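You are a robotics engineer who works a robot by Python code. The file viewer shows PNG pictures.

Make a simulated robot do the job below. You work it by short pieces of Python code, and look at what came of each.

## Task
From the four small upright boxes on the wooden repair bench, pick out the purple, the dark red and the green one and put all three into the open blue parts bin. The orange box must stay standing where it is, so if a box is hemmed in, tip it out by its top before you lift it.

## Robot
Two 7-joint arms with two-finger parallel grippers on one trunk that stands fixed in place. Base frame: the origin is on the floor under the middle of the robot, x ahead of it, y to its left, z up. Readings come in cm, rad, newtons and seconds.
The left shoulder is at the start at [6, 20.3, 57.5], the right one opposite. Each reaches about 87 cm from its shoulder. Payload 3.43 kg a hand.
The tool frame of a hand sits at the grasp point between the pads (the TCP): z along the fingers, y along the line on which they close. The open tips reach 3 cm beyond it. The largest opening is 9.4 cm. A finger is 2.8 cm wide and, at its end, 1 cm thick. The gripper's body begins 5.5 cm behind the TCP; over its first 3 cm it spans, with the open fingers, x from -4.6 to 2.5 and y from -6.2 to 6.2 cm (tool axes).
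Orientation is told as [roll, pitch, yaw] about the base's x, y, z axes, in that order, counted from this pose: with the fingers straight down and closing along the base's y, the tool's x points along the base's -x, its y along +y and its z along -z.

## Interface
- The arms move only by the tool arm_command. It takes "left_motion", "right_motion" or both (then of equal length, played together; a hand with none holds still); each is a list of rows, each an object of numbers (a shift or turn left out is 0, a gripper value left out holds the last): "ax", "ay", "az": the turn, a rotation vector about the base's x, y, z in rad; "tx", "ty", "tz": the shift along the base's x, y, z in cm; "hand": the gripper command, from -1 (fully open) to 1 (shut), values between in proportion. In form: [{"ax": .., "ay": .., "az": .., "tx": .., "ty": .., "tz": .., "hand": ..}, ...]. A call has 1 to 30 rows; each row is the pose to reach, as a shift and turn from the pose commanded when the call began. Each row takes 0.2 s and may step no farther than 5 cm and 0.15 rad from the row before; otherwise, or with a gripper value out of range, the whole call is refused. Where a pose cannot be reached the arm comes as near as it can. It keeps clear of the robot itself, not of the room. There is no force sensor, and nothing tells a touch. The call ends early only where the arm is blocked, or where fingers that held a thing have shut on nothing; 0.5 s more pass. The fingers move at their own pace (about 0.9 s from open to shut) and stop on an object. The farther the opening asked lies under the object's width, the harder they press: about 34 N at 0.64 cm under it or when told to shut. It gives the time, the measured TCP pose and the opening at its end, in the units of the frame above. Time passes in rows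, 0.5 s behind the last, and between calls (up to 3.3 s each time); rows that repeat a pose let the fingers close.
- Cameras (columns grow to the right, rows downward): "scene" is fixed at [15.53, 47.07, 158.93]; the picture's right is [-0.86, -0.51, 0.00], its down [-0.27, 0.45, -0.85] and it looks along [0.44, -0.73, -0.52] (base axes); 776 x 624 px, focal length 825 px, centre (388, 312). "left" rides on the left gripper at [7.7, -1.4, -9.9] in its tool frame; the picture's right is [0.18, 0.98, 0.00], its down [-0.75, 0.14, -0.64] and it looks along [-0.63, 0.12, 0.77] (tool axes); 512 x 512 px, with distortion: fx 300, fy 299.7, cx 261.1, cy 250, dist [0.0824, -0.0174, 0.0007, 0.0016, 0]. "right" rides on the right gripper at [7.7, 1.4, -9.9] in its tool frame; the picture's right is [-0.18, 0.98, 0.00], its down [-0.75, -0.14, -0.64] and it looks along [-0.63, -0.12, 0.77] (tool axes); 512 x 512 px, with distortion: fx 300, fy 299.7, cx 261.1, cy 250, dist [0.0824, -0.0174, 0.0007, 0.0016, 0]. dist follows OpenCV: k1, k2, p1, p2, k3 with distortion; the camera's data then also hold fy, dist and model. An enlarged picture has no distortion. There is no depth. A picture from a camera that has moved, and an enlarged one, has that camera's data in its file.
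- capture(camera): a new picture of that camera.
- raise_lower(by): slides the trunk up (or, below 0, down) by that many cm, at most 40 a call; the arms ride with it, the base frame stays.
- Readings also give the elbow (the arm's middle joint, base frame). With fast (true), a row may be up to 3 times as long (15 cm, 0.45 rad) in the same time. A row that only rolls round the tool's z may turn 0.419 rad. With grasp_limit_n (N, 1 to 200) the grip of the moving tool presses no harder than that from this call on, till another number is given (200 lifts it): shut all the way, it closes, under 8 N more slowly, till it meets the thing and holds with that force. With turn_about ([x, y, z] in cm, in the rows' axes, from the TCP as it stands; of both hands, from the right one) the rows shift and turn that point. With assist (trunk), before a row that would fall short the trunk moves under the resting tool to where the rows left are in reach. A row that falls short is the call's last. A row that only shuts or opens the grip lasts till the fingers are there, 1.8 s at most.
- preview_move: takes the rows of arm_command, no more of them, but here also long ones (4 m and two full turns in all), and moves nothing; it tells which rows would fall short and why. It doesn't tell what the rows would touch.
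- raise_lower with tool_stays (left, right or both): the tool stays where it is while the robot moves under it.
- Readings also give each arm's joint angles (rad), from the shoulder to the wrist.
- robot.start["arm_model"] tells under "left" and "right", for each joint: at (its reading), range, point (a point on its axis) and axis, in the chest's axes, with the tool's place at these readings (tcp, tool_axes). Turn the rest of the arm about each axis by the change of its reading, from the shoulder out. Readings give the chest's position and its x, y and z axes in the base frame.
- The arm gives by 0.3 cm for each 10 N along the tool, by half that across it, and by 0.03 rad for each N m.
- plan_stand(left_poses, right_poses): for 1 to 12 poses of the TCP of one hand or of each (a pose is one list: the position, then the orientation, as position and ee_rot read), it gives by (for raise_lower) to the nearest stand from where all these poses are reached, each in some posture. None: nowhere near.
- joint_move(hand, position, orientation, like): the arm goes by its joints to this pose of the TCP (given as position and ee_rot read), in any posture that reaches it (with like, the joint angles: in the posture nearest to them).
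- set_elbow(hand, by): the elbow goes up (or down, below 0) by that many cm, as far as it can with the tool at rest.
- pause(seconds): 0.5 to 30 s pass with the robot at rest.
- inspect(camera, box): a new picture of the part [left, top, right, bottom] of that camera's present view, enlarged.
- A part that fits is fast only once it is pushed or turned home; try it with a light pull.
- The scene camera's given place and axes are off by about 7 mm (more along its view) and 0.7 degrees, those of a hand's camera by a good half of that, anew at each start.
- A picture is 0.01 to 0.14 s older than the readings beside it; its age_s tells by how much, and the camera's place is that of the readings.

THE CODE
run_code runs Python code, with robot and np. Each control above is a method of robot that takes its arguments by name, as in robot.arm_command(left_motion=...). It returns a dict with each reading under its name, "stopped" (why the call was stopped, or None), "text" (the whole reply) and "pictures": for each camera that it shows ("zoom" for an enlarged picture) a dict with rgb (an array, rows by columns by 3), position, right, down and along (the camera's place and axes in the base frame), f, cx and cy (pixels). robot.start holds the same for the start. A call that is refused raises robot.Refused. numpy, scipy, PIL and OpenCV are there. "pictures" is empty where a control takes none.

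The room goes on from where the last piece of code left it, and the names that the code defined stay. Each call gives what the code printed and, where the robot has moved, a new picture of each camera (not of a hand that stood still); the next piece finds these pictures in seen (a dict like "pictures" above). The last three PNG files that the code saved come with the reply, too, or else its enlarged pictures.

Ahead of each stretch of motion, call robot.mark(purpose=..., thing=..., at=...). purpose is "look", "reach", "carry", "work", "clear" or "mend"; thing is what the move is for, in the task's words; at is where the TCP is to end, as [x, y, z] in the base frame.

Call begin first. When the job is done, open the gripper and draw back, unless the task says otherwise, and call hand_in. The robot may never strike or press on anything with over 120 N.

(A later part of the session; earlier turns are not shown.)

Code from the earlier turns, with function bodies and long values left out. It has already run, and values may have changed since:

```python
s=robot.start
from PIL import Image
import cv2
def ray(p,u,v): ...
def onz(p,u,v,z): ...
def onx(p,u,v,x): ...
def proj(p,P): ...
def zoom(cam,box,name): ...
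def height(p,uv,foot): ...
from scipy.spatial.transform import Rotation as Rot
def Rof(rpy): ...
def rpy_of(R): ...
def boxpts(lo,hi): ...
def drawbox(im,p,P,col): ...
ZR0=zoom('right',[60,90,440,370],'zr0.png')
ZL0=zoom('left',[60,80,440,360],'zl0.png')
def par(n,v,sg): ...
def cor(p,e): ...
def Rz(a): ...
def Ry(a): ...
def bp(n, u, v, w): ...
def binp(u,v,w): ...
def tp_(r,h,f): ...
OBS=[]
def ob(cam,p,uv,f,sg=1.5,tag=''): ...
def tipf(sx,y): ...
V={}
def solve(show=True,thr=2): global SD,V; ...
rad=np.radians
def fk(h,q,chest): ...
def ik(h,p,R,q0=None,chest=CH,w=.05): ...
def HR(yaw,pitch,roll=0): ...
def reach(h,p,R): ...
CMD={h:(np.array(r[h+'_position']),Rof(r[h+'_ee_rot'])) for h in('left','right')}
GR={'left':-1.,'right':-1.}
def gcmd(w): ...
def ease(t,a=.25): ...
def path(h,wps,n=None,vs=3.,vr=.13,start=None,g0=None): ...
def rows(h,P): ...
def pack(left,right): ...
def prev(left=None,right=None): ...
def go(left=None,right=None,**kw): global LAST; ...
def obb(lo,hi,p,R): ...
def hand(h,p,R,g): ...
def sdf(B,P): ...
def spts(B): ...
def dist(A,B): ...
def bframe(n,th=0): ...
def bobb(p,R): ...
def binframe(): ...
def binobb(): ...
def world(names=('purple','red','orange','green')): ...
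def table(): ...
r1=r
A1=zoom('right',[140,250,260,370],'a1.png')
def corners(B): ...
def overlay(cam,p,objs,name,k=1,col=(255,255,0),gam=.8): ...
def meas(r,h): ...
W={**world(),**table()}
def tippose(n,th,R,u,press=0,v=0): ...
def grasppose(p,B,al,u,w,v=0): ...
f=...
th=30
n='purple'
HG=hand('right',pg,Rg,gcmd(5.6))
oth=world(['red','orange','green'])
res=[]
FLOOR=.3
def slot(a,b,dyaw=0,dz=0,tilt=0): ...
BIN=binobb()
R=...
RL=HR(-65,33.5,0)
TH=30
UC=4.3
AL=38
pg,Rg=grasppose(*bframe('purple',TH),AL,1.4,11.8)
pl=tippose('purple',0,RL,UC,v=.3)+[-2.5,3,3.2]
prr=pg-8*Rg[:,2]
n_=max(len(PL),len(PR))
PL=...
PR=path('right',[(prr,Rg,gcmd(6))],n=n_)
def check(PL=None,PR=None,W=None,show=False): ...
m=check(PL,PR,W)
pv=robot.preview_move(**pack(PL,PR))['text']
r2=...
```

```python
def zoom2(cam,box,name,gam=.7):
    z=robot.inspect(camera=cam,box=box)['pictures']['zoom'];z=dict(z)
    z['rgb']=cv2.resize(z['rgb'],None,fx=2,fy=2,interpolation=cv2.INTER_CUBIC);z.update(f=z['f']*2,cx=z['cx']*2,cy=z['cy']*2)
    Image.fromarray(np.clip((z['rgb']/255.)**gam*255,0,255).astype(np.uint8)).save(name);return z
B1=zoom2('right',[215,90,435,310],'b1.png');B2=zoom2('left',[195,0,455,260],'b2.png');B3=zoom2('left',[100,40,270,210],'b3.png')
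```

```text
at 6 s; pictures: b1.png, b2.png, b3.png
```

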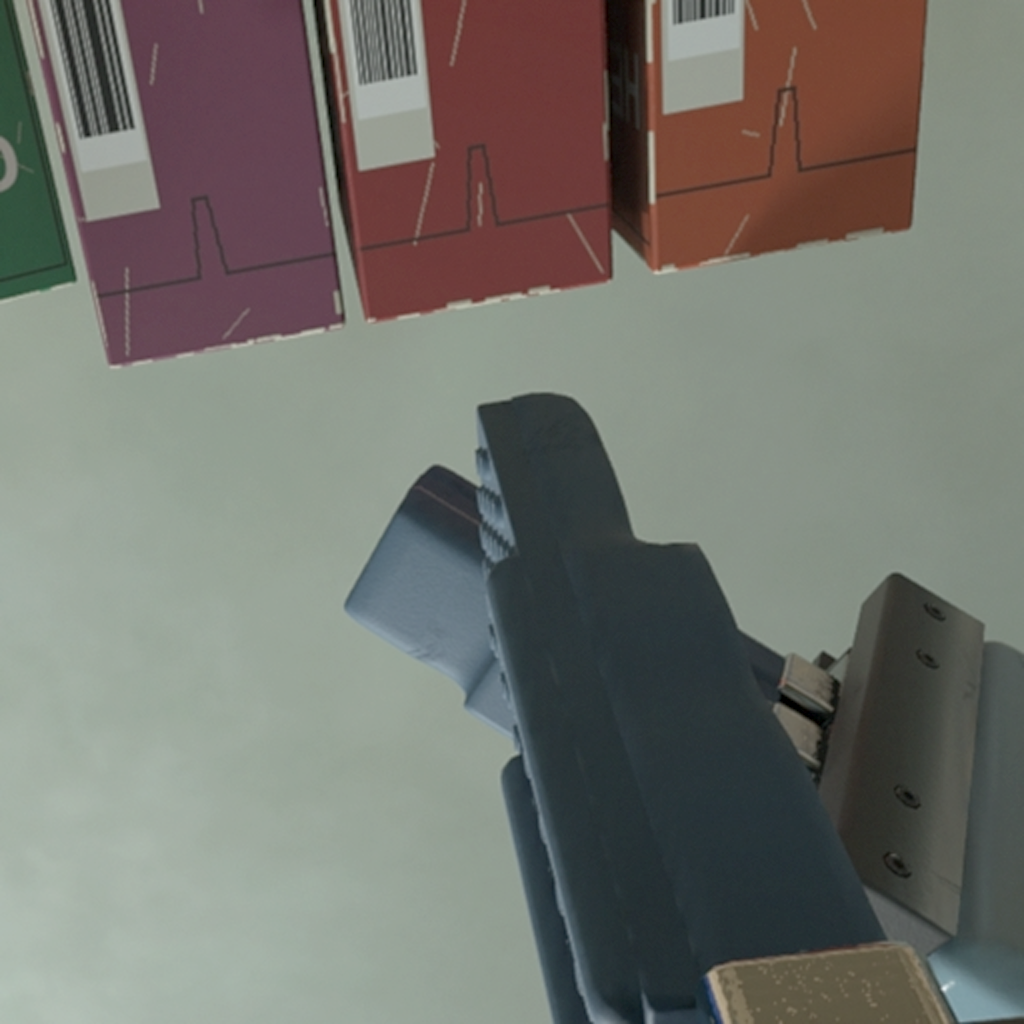

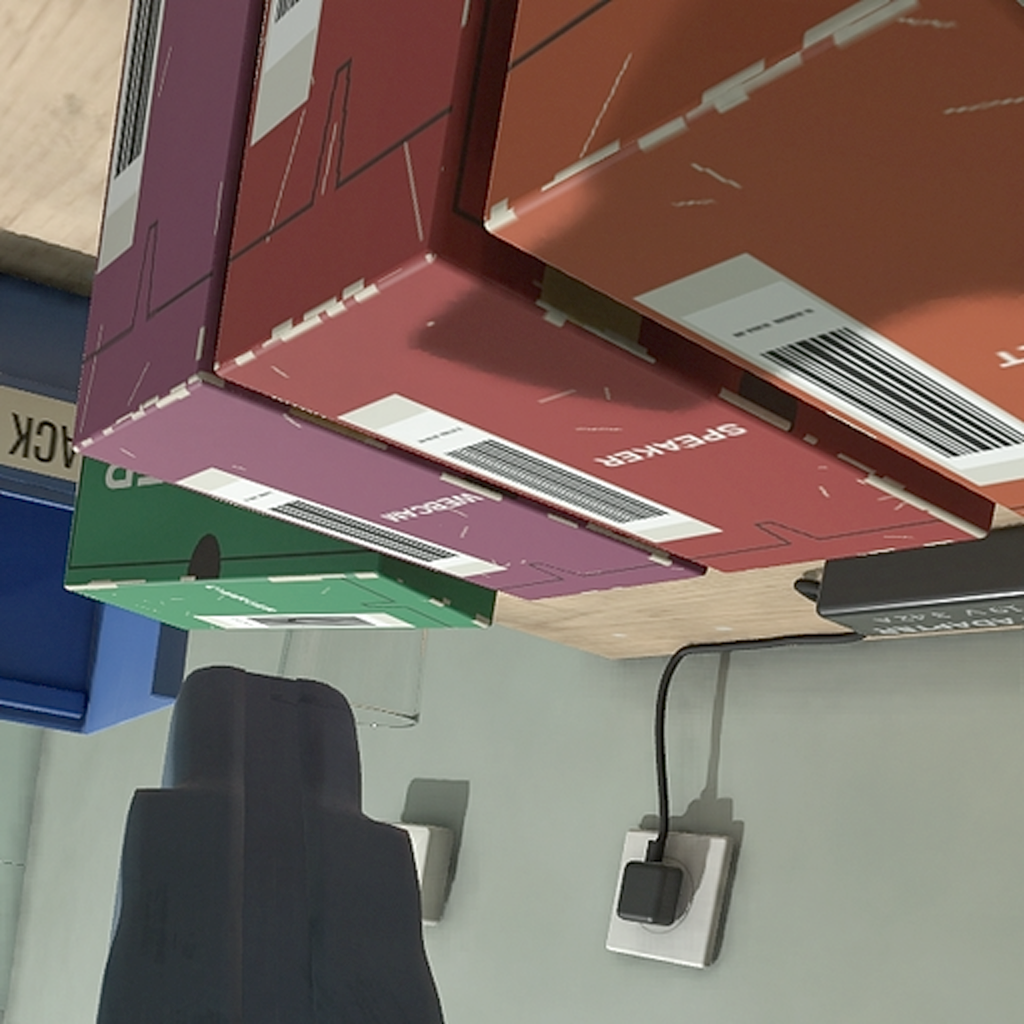

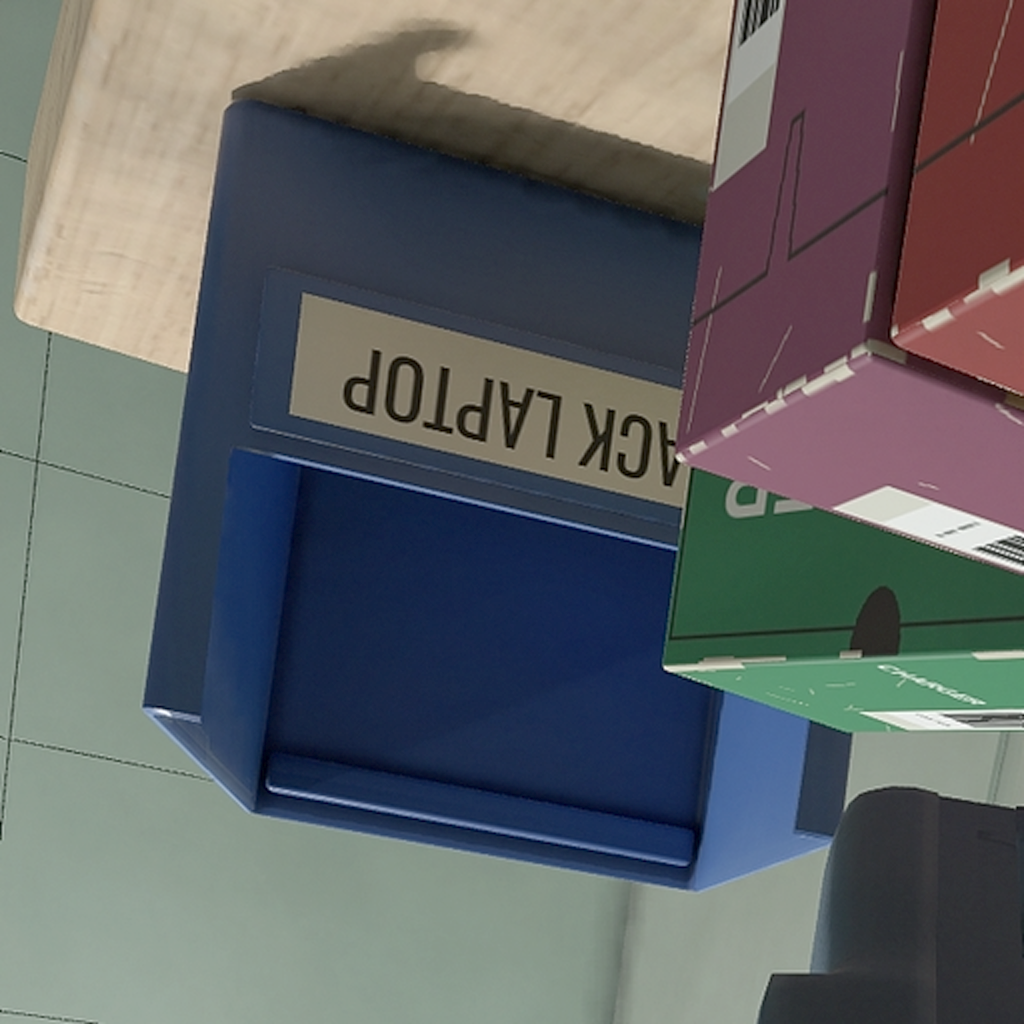

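```python
for n,a,b in [('purple',(108,367),(346,327)),('red',(364,323),(611,281)),('orange',(653,273),(911,228))]:
    ob('right',B1,a,bp(n,0,-.5,1),3,n);ob('right',B1,b,bp(n,0,.5,1),3,n)
ob('right',B1,(76,283),bp('green',1,.5,1),3,'green')
for (u,v),(sg,k) in zip([(897,864),(907,797),(928,657),(934,611)],[(-1,2),(-1,1),(1,1),(1,2)]):
    ob('right',B1,(u,v),tp_(r2,'left',lambda V,sg=sg,k=k:[V['screw'][0],sg*V['screw'][k],V['screw'][3]]),4,'xscrew')
for uv,n,c in [((72,449),'purple',(0,-.5,1)),((200,373),'purple',(0,.5,1)),((707,573),'purple',(1,.5,1)),((527,600),'purple',(1,-.5,1)),((213,371),'red',(0,-.5,1)),((430,252),'red',(0,.5,1)),((988,538),'red',(1,.5,1)),((722,572),'red',(1,-.5,1)),((481,226),'orange',(0,-.5,1)),((63,587),'green',(0,.5,1)),((381,574),'green',(1,.5,1)),((493,627),'green',(1,-.5,1))]:
    ob('left',B2,uv,bp(n,*c),3,n)
for uv,c in [((141,709),(0,0,1)),((250,813),(0,1,1)),((698,892),(1,1,1)),((226,96),(0,0,0))]: ob('left',B3,uv,binp(*c),5,'bin')
ob('left',B2,(246,670),tp_(r2,'left',tipf(1,-0.3)),5,'tip');ob('right',B1,(477,405),tp_(r2,'right',tipf(1,5.89/2)),4,'tip')
ob('right',r2['pictures']['right'],(136,174),bp('green',0,.5,1),1.2,'green');ob('right',r2['pictures']['right'],(71,171),binp(1,0,1),1.5,'bin')
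solve()
print('top',V['h'][0]+V['dim'][2])
W={**world(),**table()}
overlay('right',B1,{**world(),**{k:v for k,v in hand('left',*meas(r2,'left')).items() if k[:3] in('tip','bod')}},'o1.png')
overlay('left',B2,{**world(['purple','red','green']),**{k:v for k,v in hand('left',*meas(r2,'left')).items() if k[:3] in('tip',)}},'o2.png')
overlay('left',B3,binobb(),'o3.png')
```

```text
Traceback (most recent call last):
  File "code19", line 11, in <module>
    ob('right',r2['pictures']['right'],(136,174),bp('green',0,.5,1),1.2,'green');ob('right',r2['pictures']['right'],(71,171),binp(1,0,1),1.5,'bin')
               ~~~~~~~~~~~~~~^^^^^^^^^
KeyError: 'right'
at 6 s; pictures: none, as the robot has not moved
```

```python
cap=lambda c: robot.capture(camera=c)['pictures'][c]
PRr=cap('right')
ob('right',PRr,(136,174),bp('green',0,.5,1),1.2,'green');ob('right',PRr,(71,171),binp(1,0,1),1.5,'bin')
ob('left',B2,(246,670),tp_(r2,'left',tipf(1,-0.3)),5,'tip');ob('right',B1,(477,405),tp_(r2,'right',tipf(1,5.89/2)),4,'tip')
solve()
print('top',V['h'][0]+V['dim'][2])
W={**world(),**table()}
overlay('right',B1,{**world(),**{k:v for k,v in hand('left',*meas(r2,'left')).items() if k[:3] in('tip','bod')}},'o1.png')
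overlay('left',B2,{**world(['purple','red','green']),**{k:v for k,v in hand('left',*meas(r2,'left')).items() if k[:3] in('tip',)}},'o2.png')
overlay('left',B3,binobb(),'o3.png')
```

```text
scene [0.126, -1.39, 2.572, -0.003, -0.008, -0.003] +- [0.132, 0.128, 0.146, 0.001, 0.002, 0.001]
left [-0.037, 0.091, 0.236, 0.003, 0.005, 0.007] +- [0.018, 0.037, 0.041, 0.002, 0.002, 0.002]
right [0.284, -0.253, 0.079, 0.008, 0.003, -0.011] +- [0.018, 0.037, 0.043, 0.001, 0.001, 0.001]
h [88.102] +- [0.053]
dim [8.834, 3.911, 11.864] +- [0.028, 0.018, 0.042]
purple [56.303, -1.309, 0.005] +- [0.026, 0.029, 0.004]
red [56.305, 2.928, 0.001] +- [0.026, 0.029, 0.004]
orange [56.296, 7.465, 0.007] +- [0.03, 0.031, 0.005]
green [61.896, -13.487, 1.269] +- [0.045, 0.048, 0.005]
bin [55.073, -28.485, 0.259] +- [0.071, 0.094, 0.005]
bdim [14.451, 22.615, 12.262] +- [0.113, 0.298, 0.08]
screw [2.417, 2.116, 3.86, -6.398] +- [0.03, 0.013, 0.022, 0.042]
hub [3.862] +- [0.147]
tip [1.386, 2.965] +- [0.02, 0.051]
rms 0.8877653058265497 [('left', 'tip', 53, [-0.2, -2.5]), ('left', 'purple', 76, [-1.2, 2.1]), ('left', 'bin', 90, [-2.0, -2.6]), ('left', 'tip', 91, [3.7, 3.9]), ('left', 'tip', 95, [3.7, 3.9])]
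top 99.96559532662435
at 6 s; pictures: o1.png, o2.png, o3.png
```

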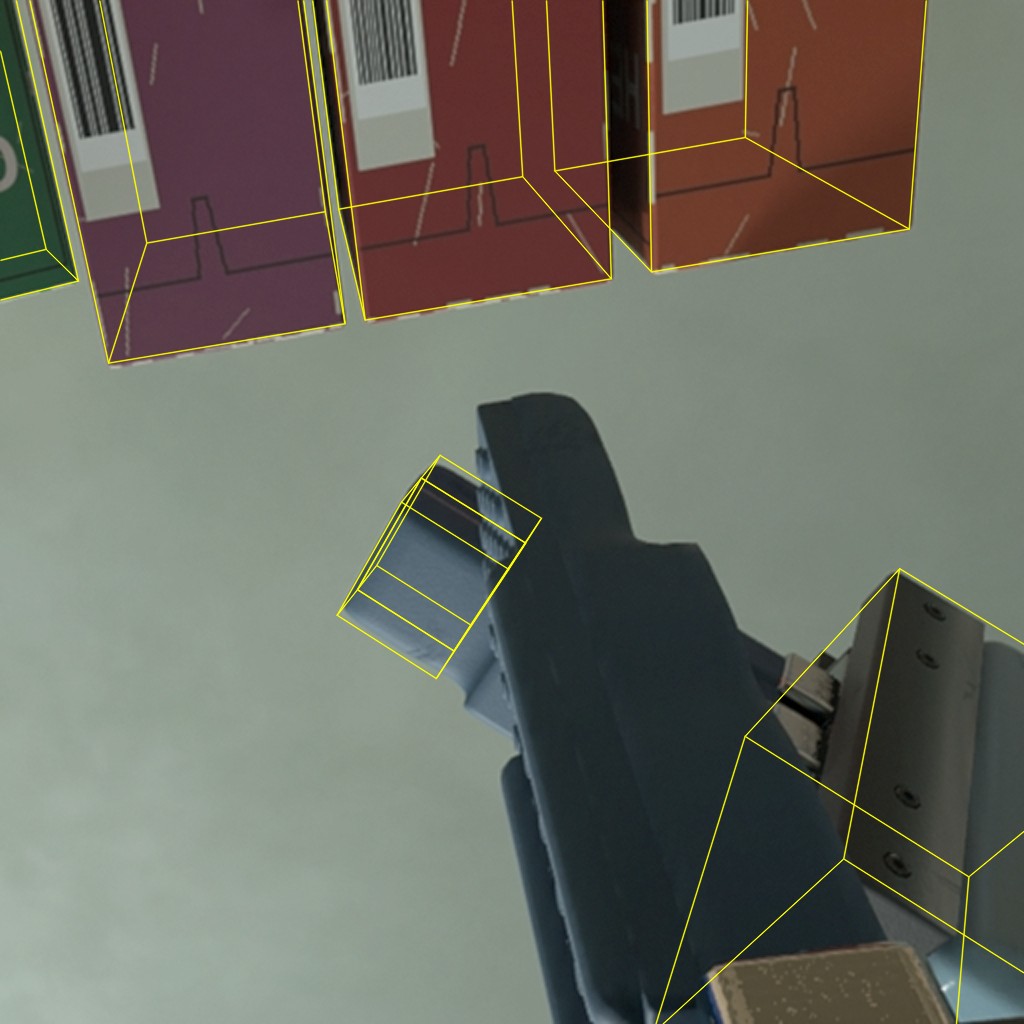

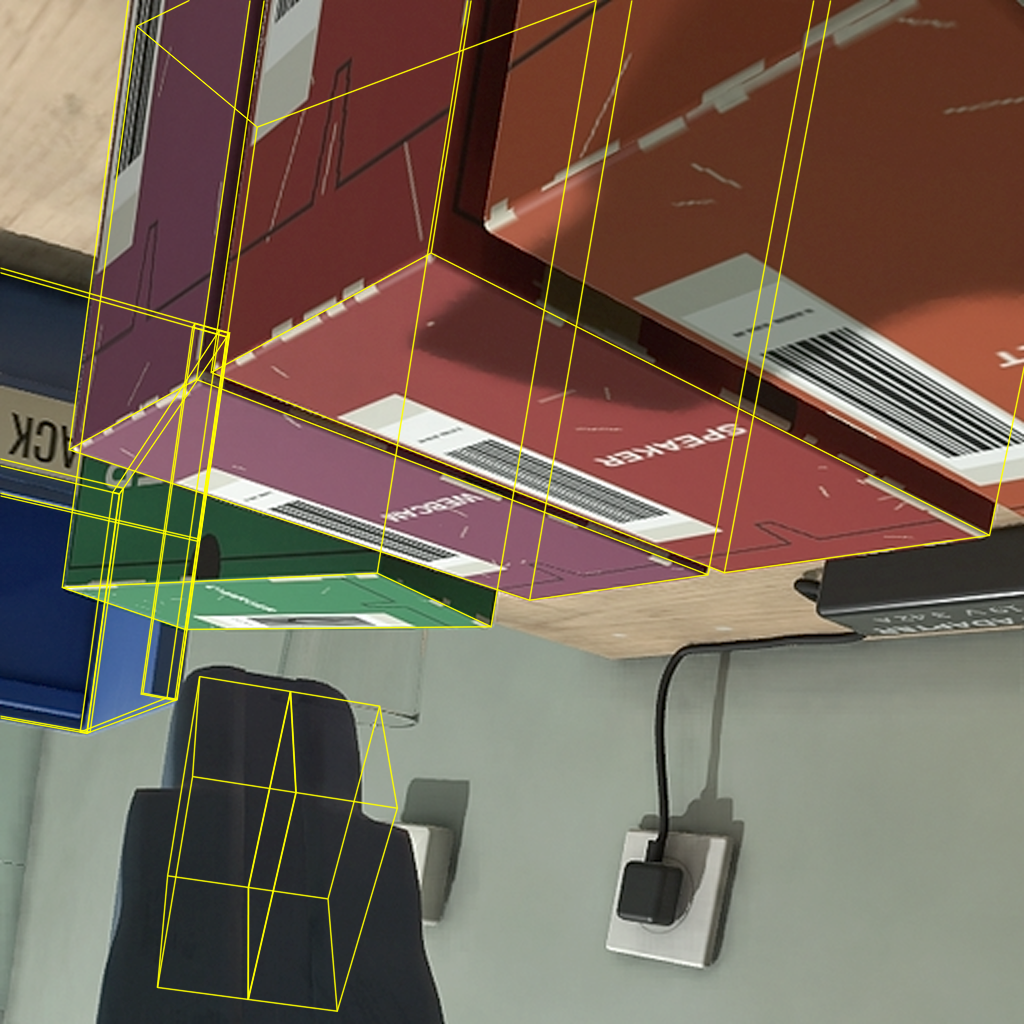

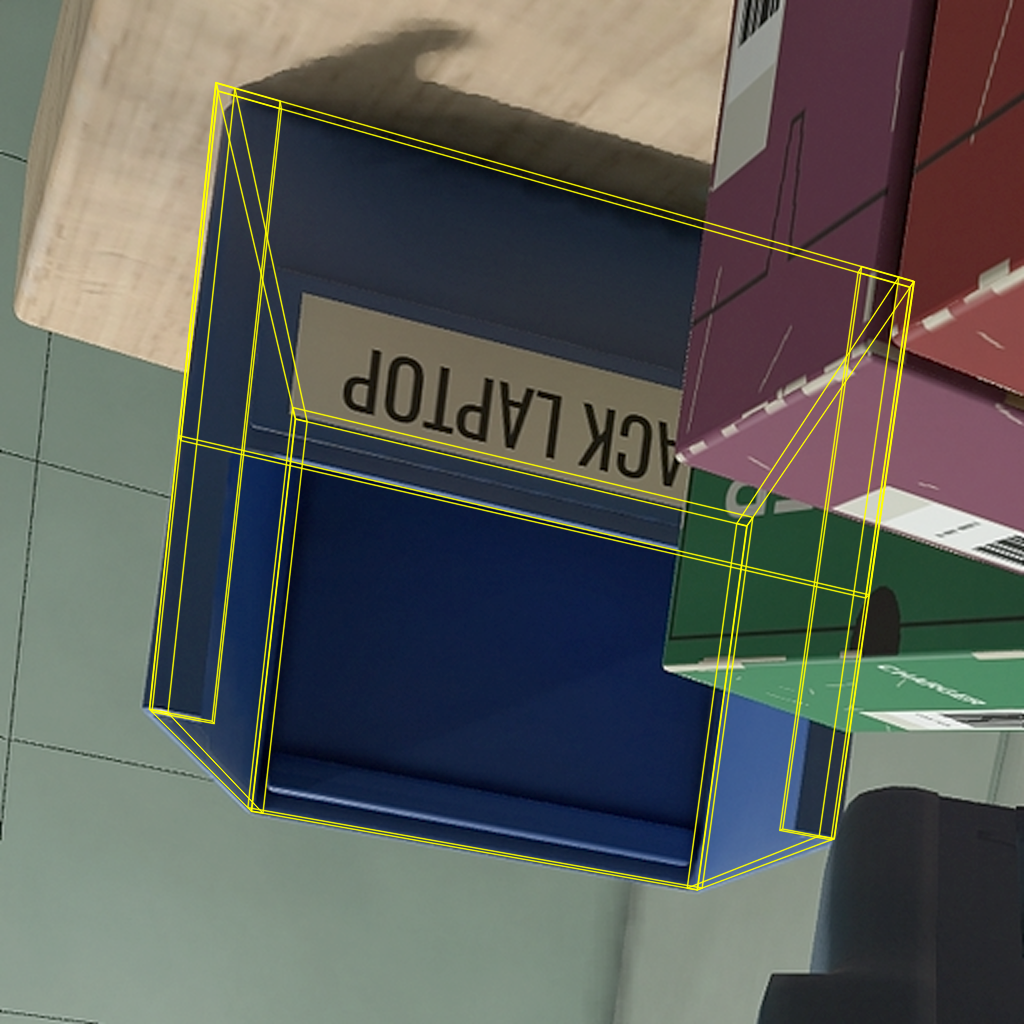

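```python
for r_,h,p in[(s,'left',ZL0),(r2,'left',B2),(s,'right',ZR0),(r1,'right',A1),(r2,'right',B1)]:
    p_,R_,_=meas(r_,h);print(h,np.round(R_.T@(p['position']-p_),3).tolist(),np.round(R_.T@p['along'],4).tolist())
print(robot.capture(camera='left')['text'])
OBS[:]=[o for i,o in enumerate(OBS) if i not in(91,92,95)]
par('taper',.2,.3)
def binfoot(u): return lambda V: np.array([V['bin'][0],V['bin'][1],V['h'][0]])+Rz(V['bin'][2])@np.array([V['bdim'][0]*u+V['taper'][0]*(1-2*u),-V['taper'][0],0])
for i,o in enumerate(OBS):
    if o[5].startswith('bin') and abs(o[3](V)[2]-V['h'][0])<.01:
        u=0 if o[3](V)[0]<60 else 1;OBS[i]=(o[0],o[1],o[2],binfoot(u),o[4]*1.5,'bfoot')
solve();print('top',V['h'][0]+V['dim'][2])
B4=zoom2('left',[150,140,390,380],'b4.png',.45)
overlay('left',B4,{k:v for k,v in hand('left',*meas(r2,'left')).items() if k[:3] in('tip','car','fin')},'o2.png',gam=.45)
```

```text
left [7.67, -1.26, -10.025] [-0.6326, 0.1174, 0.7655]
left [7.848, -1.561, -9.835] [-0.6322, 0.1185, 0.7656]
right [7.861, 1.402, -9.894] [-0.6317, -0.1169, 0.7664]
right [7.731, 1.432, -9.848] [-0.6322, -0.1191, 0.7655]
right [7.791, 1.337, -9.949] [-0.6298, -0.1177, 0.7678]
taken
scene [0.099, -1.293, 2.72, -0.003, -0.008, -0.002] +- [0.134, 0.129, 0.149, 0.001, 0.002, 0.001]
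left [-0.027, 0.051, 0.246, 0.002, 0.003, 0.006] +- [0.018, 0.038, 0.042, 0.002, 0.002, 0.002]
right [0.292, -0.286, 0.104, 0.007, 0.002, -0.011] +- [0.019, 0.038, 0.045, 0.001, 0.001, 0.001]
h [88.083] +- [0.054]
dim [8.813, 3.905, 11.863] +- [0.028, 0.018, 0.044]
purple [56.275, -1.318, 0.005] +- [0.027, 0.03, 0.004]
red [56.278, 2.917, 0.0] +- [0.027, 0.029, 0.004]
orange [56.272, 7.446, 0.006] +- [0.03, 0.032, 0.005]
green [61.846, -13.473, 1.269] +- [0.046, 0.049, 0.005]
bin [54.783, -28.257, 0.26] +- [0.09, 0.124, 0.005]
bdim [14.571, 22.74, 12.329] +- [0.125, 0.302, 0.086]
screw [2.418, 2.122, 3.871, -6.355] +- [0.03, 0.014, 0.022, 0.042]
hub [3.963] +- [0.147]
tip [1.366, 2.963] +- [0.021, 0.051]
taper [0.326] +- [0.094]
rms 0.5887798708883261 [('left', 'purple', 76, [-1.2, 2.2])]
top 99.94612290894378
at 6 s; pictures: b4.png, o2.png
```

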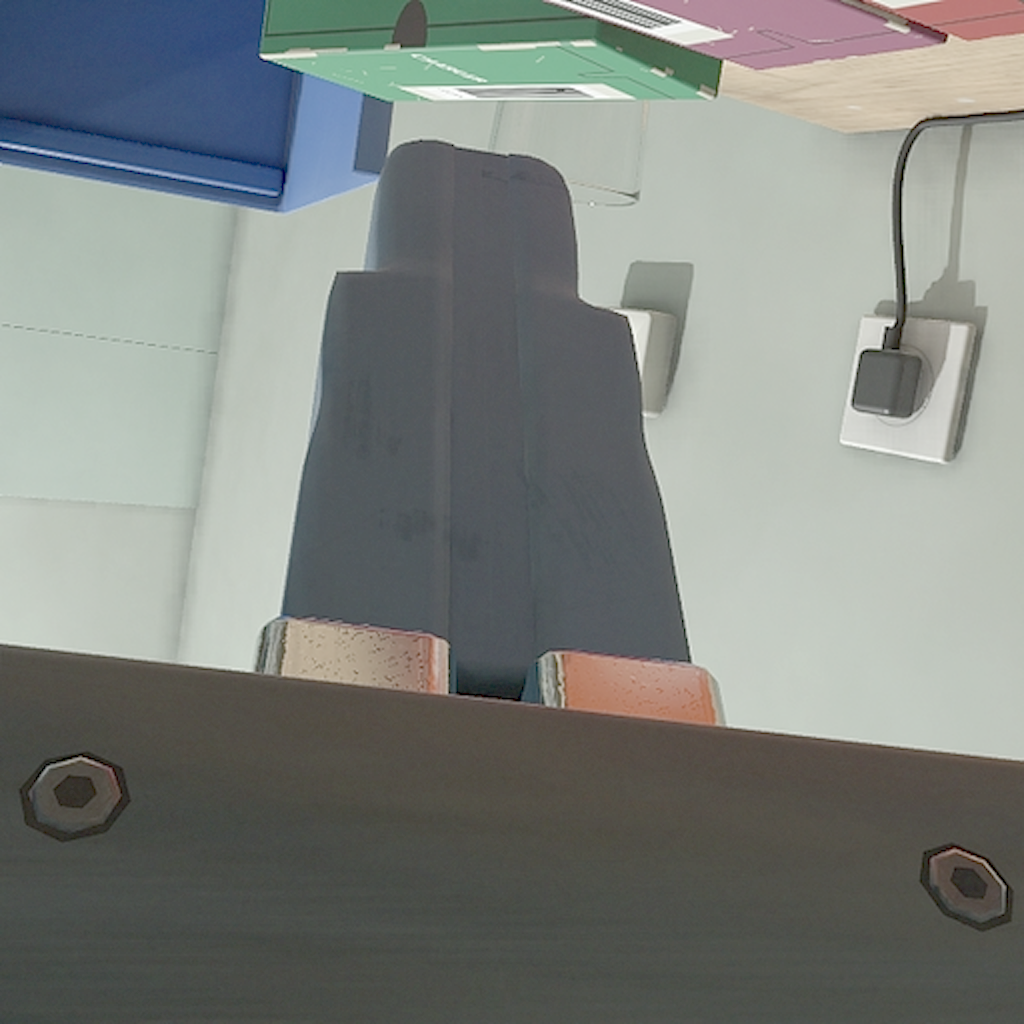

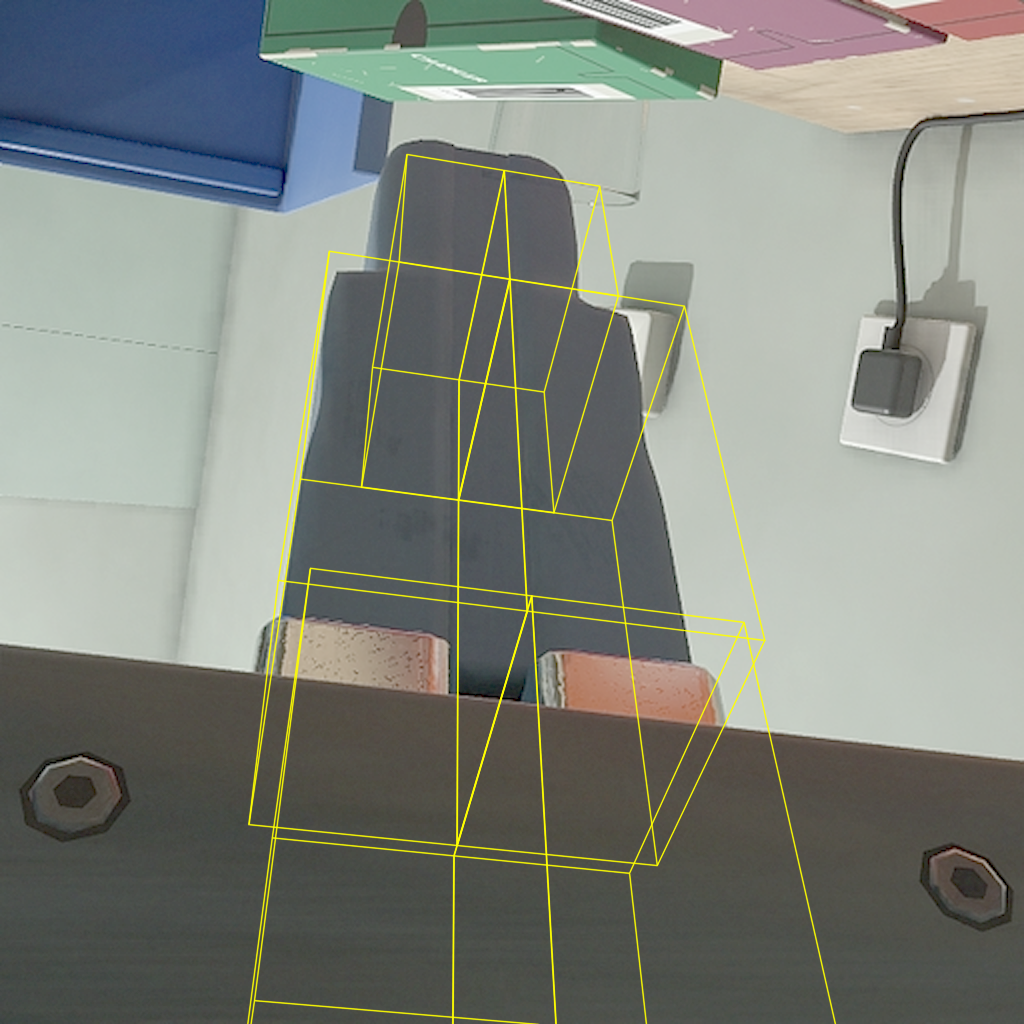

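```python
for r_,ch in[(s,57.47),(r1,69.47),(r2,69.47)]:
    for h in('left','right'):
        a,B,_,_=fk(h,r_[h+'_joint angles'],np.zeros(3));Cx=np.array(r_['chest axes']).T
        a=Cx@a+[0.11,0,ch];B=Cx@B;p_,R_,_=meas(r_,h)
        print(h,'fk',a,'meas-fk',p_-a,np.round(Rot.from_matrix(R_@B.T).as_rotvec(),4).tolist())
for r_,h,p in[(s,'left',ZL0),(s,'right',ZR0),(r1,'right',A1),(r2,'left',B2),(r2,'right',B1)]:
    p_,R_,_=meas(r_,h);print(h,'from cam',p['position']-R_@[7.74,1.4*(1 if h=='right' else -1),-9.9])
print(CMD['left'][0],CMD['right'][0])
```

```text
left fk [42.28 20.25 85.91] meas-fk [ 0.17 -0.   -0.35] [-0.0003, 0.003, 0.0006]
right fk [ 42.25 -20.25  86.04] meas-fk [ 0.23 -0.06 -0.32] [-0.0005, 0.0033, -0.0035]
left fk [42.29 20.26 97.9 ] meas-fk [ 0.2   0.11 -0.35] [-0.0001, 0.0028, 0.0006]
right fk [ 42.27 -20.38  98.01] meas-fk [ 0.14  0.08 -0.23] [-0.0004, 0.0042, 0.0]
left fk [ 56.6    3.18 106.28] meas-fk [ 0.22  0.06 -0.18] [-0.0005, 0.0033, -0.0002]
right fk [ 43.85  -1.37 100.19] meas-fk [ 0.1   0.03 -0.14] [0.0004, -0.0002, -0.0015]
left from cam [42.52 20.39 85.68]
right from cam [ 42.36 -20.31  85.71]
right from cam [ 42.42 -20.27  97.73]
left from cam [ 56.67   3.18 105.98]
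right from cam [ 43.9   -1.4  100.01]
[ 56.94   3.18 105.75] [44.08 -1.37 99.85]
at 6 s; pictures: none, as the robot has not moved
```

```python
MT={'left':np.array([7.76,-1.4,-9.91]),'right':np.array([7.76,1.4,-9.91])}
AV=[(s,'left',ZL0,[42.47,20.31,85.63]),(s,'right',ZR0,[42.41,-20.29,85.73]),(r1,'right',A1,[42.42,-20.31,97.74]),(r2,'left',B2,[56.75,3.21,106.03]),(r2,'right',B1,[43.94,-1.36,100.02])]
AV=[(np.array(r_[h+'_position']),p['position'].copy(),np.array(a),np.array(a)+Rof(r_[h+'_ee_rot'])@MT[h]) for r_,h,p,a in AV]
for o in OBS:
    for m_,c_,a_,cn in AV:
        if np.allclose(o[1]['position'],c_,atol=1e-6,rtol=0): o[1]['position']=cn.copy()
        for cell in (o[3].__closure__ or []):
            x=cell.cell_contents
            if isinstance(x,np.ndarray) and x.shape==(3,) and np.allclose(x,m_,atol=1e-6,rtol=0): x[:]=a_
B4['position']=AV[3][3];ob('left',B4,(482,151),lambda V:AV[3][2]+Rof(r2['left_ee_rot'])@[V['tip'][0],0,V['tip'][1]],4,'tip')
solve();print('top',V['h'][0]+V['dim'][2])
W={**world(),**table()}
CMD['left']=(AV[3][2].copy(),Rof(r2['left_ee_rot']));CMD['right']=(AV[4][2].copy(),Rof(r2['right_ee_rot']))
overlay('left',B4,{k:v for k,v in hand('left',*CMD['left'],1).items() if k[:3] in('tip','car','fin')},'o2.png',gam=.45)
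```

```text
scene [0.041, -1.318, 1.825, 0.0, -0.007, 0.002] +- [0.135, 0.129, 0.149, 0.001, 0.002, 0.001]
left [0.1, 0.255, 0.168, 0.004, 0.002, 0.006] +- [0.018, 0.038, 0.042, 0.002, 0.002, 0.002]
right [0.303, -0.369, 0.019, 0.002, 0.0, -0.008] +- [0.019, 0.038, 0.045, 0.001, 0.001, 0.001]
h [88.071] +- [0.054]
dim [8.921, 3.948, 11.972] +- [0.029, 0.018, 0.044]
purple [56.498, -1.304, 0.001] +- [0.027, 0.03, 0.004]
red [56.513, 2.969, -0.002] +- [0.027, 0.029, 0.004]
orange [56.514, 7.55, 0.002] +- [0.031, 0.032, 0.005]
green [62.108, -13.63, 1.266] +- [0.046, 0.049, 0.005]
bin [54.935, -28.529, 0.257] +- [0.091, 0.125, 0.005]
bdim [14.744, 23.131, 12.409] +- [0.127, 0.306, 0.086]
screw [2.403, 2.132, 3.888, -6.401] +- [0.03, 0.014, 0.022, 0.042]
hub [3.613] +- [0.149]
tip [1.37, 2.911] +- [0.02, 0.051]
taper [0.3] +- [0.095]
rms 0.5283123564504157 []
top 100.0428705477974
at 6 s; pictures: o2.png
```

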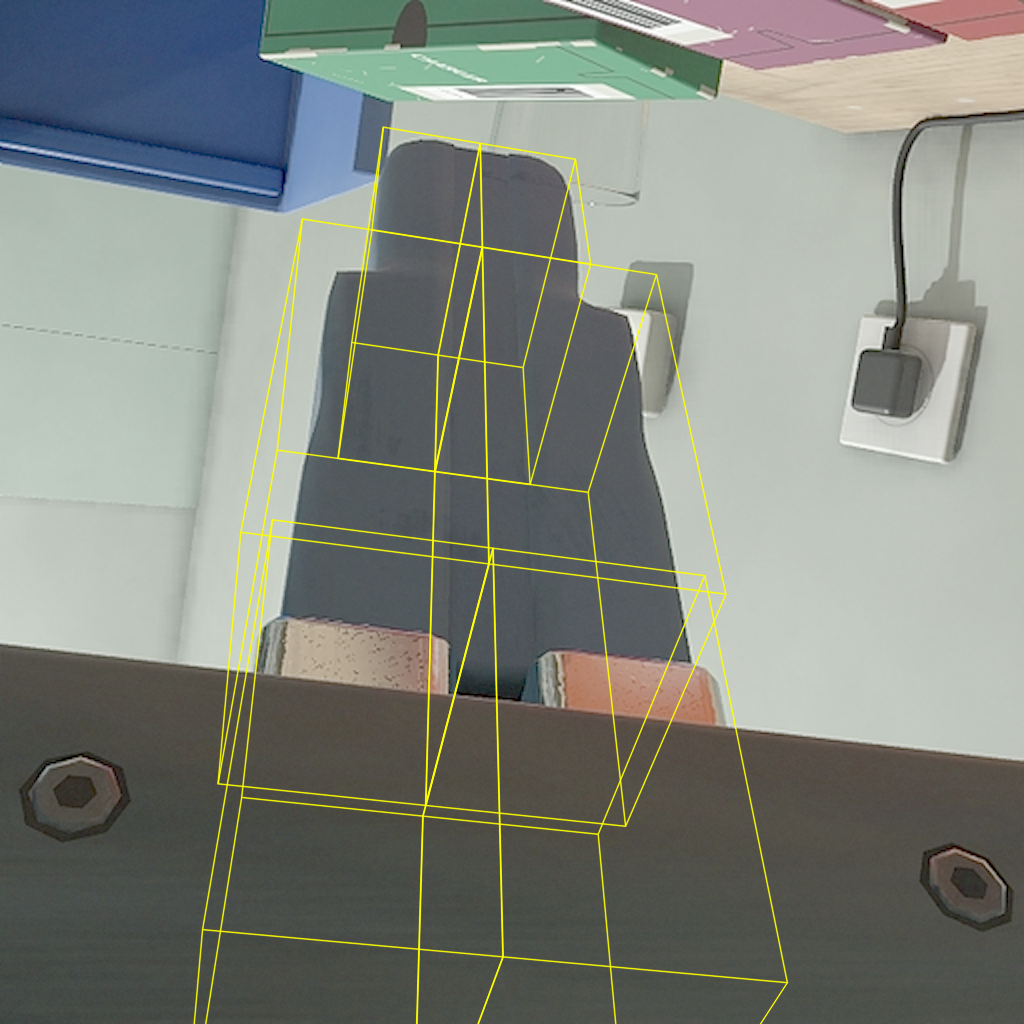

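```python
TIPC=np.array([[1.37,.7,2.95],[1.37,-.7,2.95],[-1.37,.7,2.95],[-1.37,-.7,2.95]])
UC=4.0;PRESS=.3;VC=.25
def arc(n,t0,t1,k): return [(tippose(n,t0+(t1-t0)*float(e),RL,UC,PRESS,VC),RL,1.) for e in ease(np.arange(1,k+1)/k,.3)]
def touch(n):
    P=path('left',[(tippose(n,0,RL,UC,-1.5,VC)+[-.3,.4,0],RL,1.),(tippose(n,0,RL,UC,-.3,VC),RL,1.)],vs=1.6)
    return P+[(tippose(n,0,RL,UC,0.05,VC),RL,1.),(tippose(n,0,RL,UC,PRESS,VC),RL,1.)]
PL=touch('purple')+arc('purple',0,11,5)
m=check(PL,None,{**world(['red','orange','green']),**table()})
pv=robot.preview_move(**pack(PL,None))['text'];print(pv)
if m[0][0]>.5 and 'every row is in reach' in pv:
    robot.mark(purpose='work',thing='purple box: tip it out by its top',at=tippose('purple',TH,RL,UC,PRESS,VC).round(1).tolist())
    r3=go(PL)
    for h in('left','right'): overlay(h,cap(h),{**world(['red','orange']),'p':bobb(*bframe('purple',11))},f'o_{h}.png',k=2)
```

```text
13 rows [(0.85, 'tip+', 'red'), (9.47, 'tip+', 'red'), (4.34, 'body', 'tip+'), 65.3, 42.3]
every row is in reach
time_s: 9.2
left_position: [56.92, 0.1, 102.86]
left_ee_rot: [0.006, -0.993, -1.142]
left_width: 0.0
left_joint angles: [-0.22, 0.452, 0.384, 0.899, 0.129, 1.194, -0.707]
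left_elbow: [23.2, 25.6, 99.04]
right_position: [43.95, -1.38, 100.01]
right_ee_rot: [0.0, -1.431, 0.012]
right_width: 5.89
right_joint angles: [-1.147, -0.007, -0.119, 1.99, -1.653, 1.058, 1.616]
right_elbow: [7.63, -29.26, 102.62]
left joints allow a turn about the tool's z of: [2.443, -3.84]
trunk travel left (down, up): [-25.0, 0.0]
chest position: [0.05, -0.09, 69.47]
chest axes: [[1.0, 0.0, -0.0019], [0.0, 1.0, -0.0001], [0.0019, 0.0001, 1.0]]
left meas-cmd [ 0.08 -0.1  -0.2 ] [-0.0049, -0.0059, -0.0025]
right meas-cmd [ 0.01 -0.02 -0.01] [-0.0, 0.001, 0.005]
at 9 s; pictures: scene, left, o_left.png, o_right.png
```

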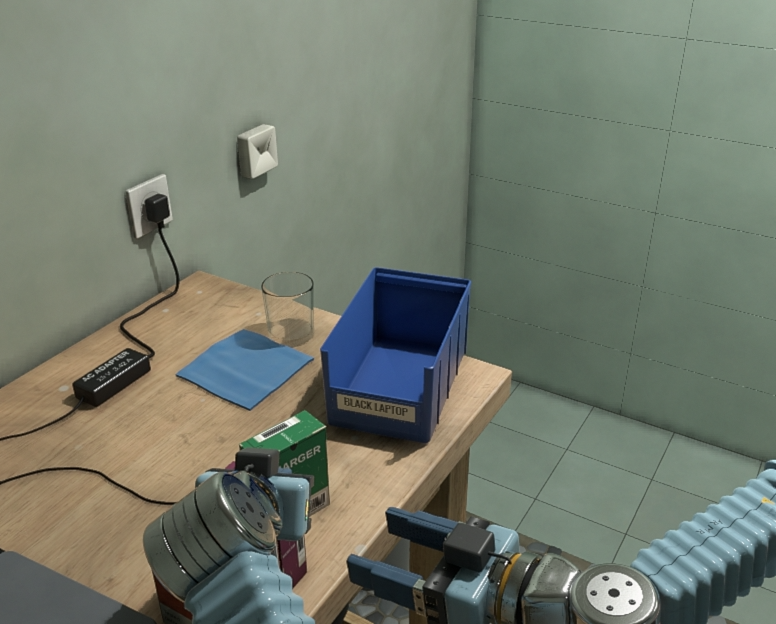

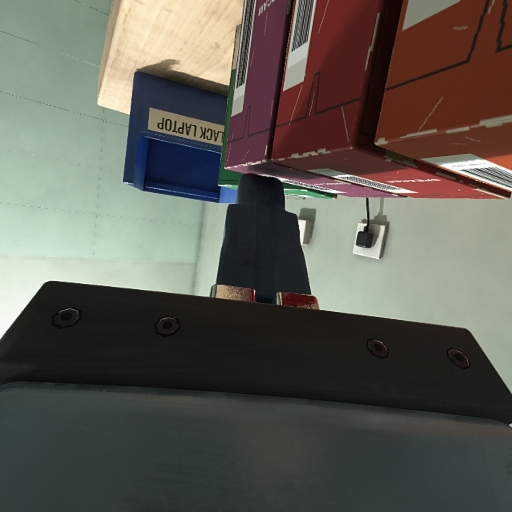

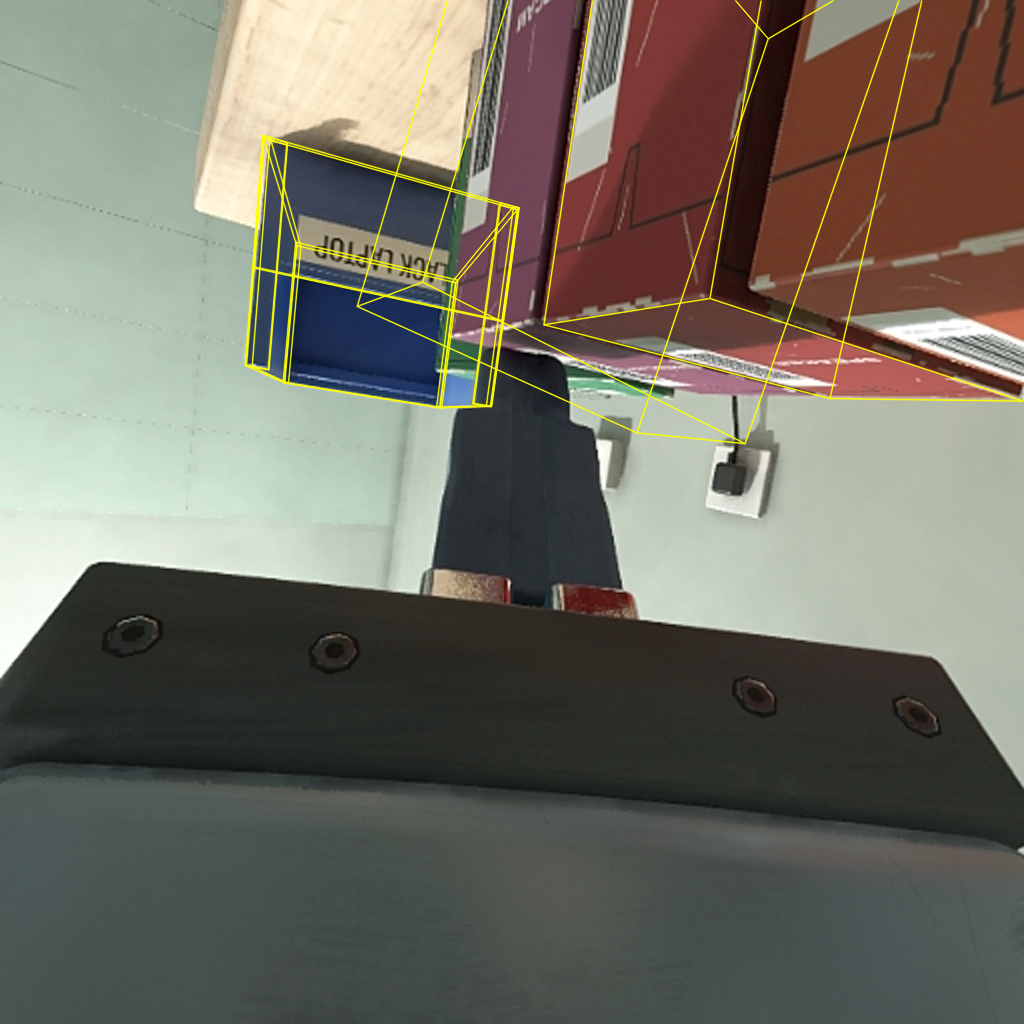

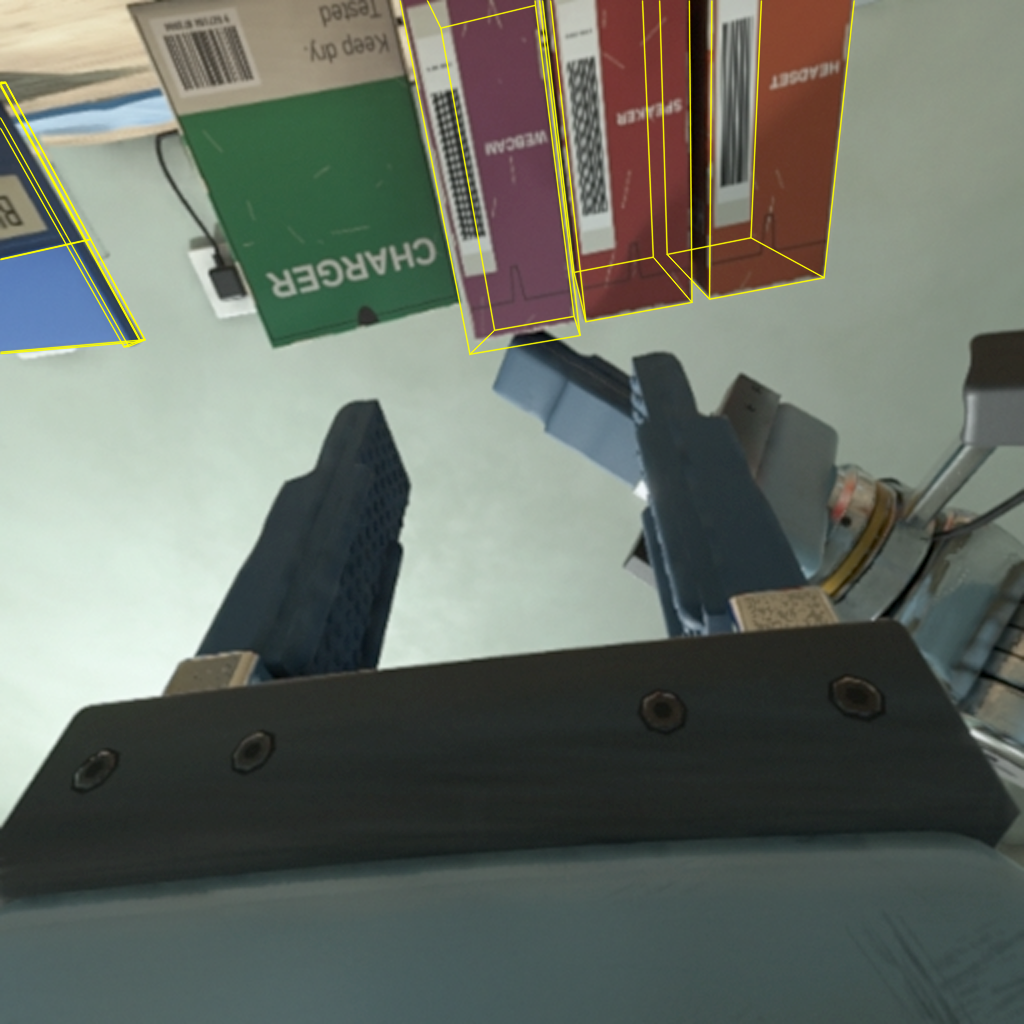

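```python
C1=zoom2('left',[215,130,305,220],'c1.png',.5);C2=zoom2('right',[215,90,435,310],'c2.png')
C3=zoom('scene',[200,520,330,624],'c3.png')
def fkm(r,h):
    a,B,_,_=fk(h,r[h+'_joint angles'],np.zeros(3));Cx=np.array(r['chest axes']).T
    return Cx@a+[0.11,0,69.47],Cx@B
print(fkm(r3,'left')[0],r3['left_position'],C1['position']-Rof(r3['left_ee_rot'])@MT['left'],CMD['left'][0])
for p,R,g in PL: print(p,p+R@TIPC[0])
```

```text
[ 56.74   0.1  103.28] [56.92, 0.1, 102.86] [ 56.87   0.04 102.97] [ 56.84   0.2  103.06]
[ 56.94   2.98 106.  ] [ 58.27   1.73 103.22]
[ 57.49   2.3  105.8 ] [ 58.83   1.05 103.02]
[ 58.27   1.33 105.19] [ 59.62   0.08 102.41]
[ 58.88   0.55 104.22] [ 60.24  -0.7  101.45]
[ 59.1    0.26 103.4 ] [ 60.45  -0.99 100.63]
[ 59.14   0.2  103.11] [ 60.5   -1.05 100.34]
[ 59.14   0.2  102.76] [60.5  -1.05 99.99]
[ 59.14   0.2  102.51] [60.5  -1.05 99.74]
[ 58.93   0.2  102.58] [60.28 -1.05 99.81]
[ 58.33   0.2  102.76] [59.69 -1.05 99.99]
[ 57.68   0.2  102.92] [ 59.03  -1.05 100.15]
[ 57.07   0.2  103.03] [ 58.42  -1.05 100.26]
[ 56.84   0.2  103.06] [ 58.2   -1.05 100.29]
at 9 s; pictures: c1.png, c2.png, c3.png
```

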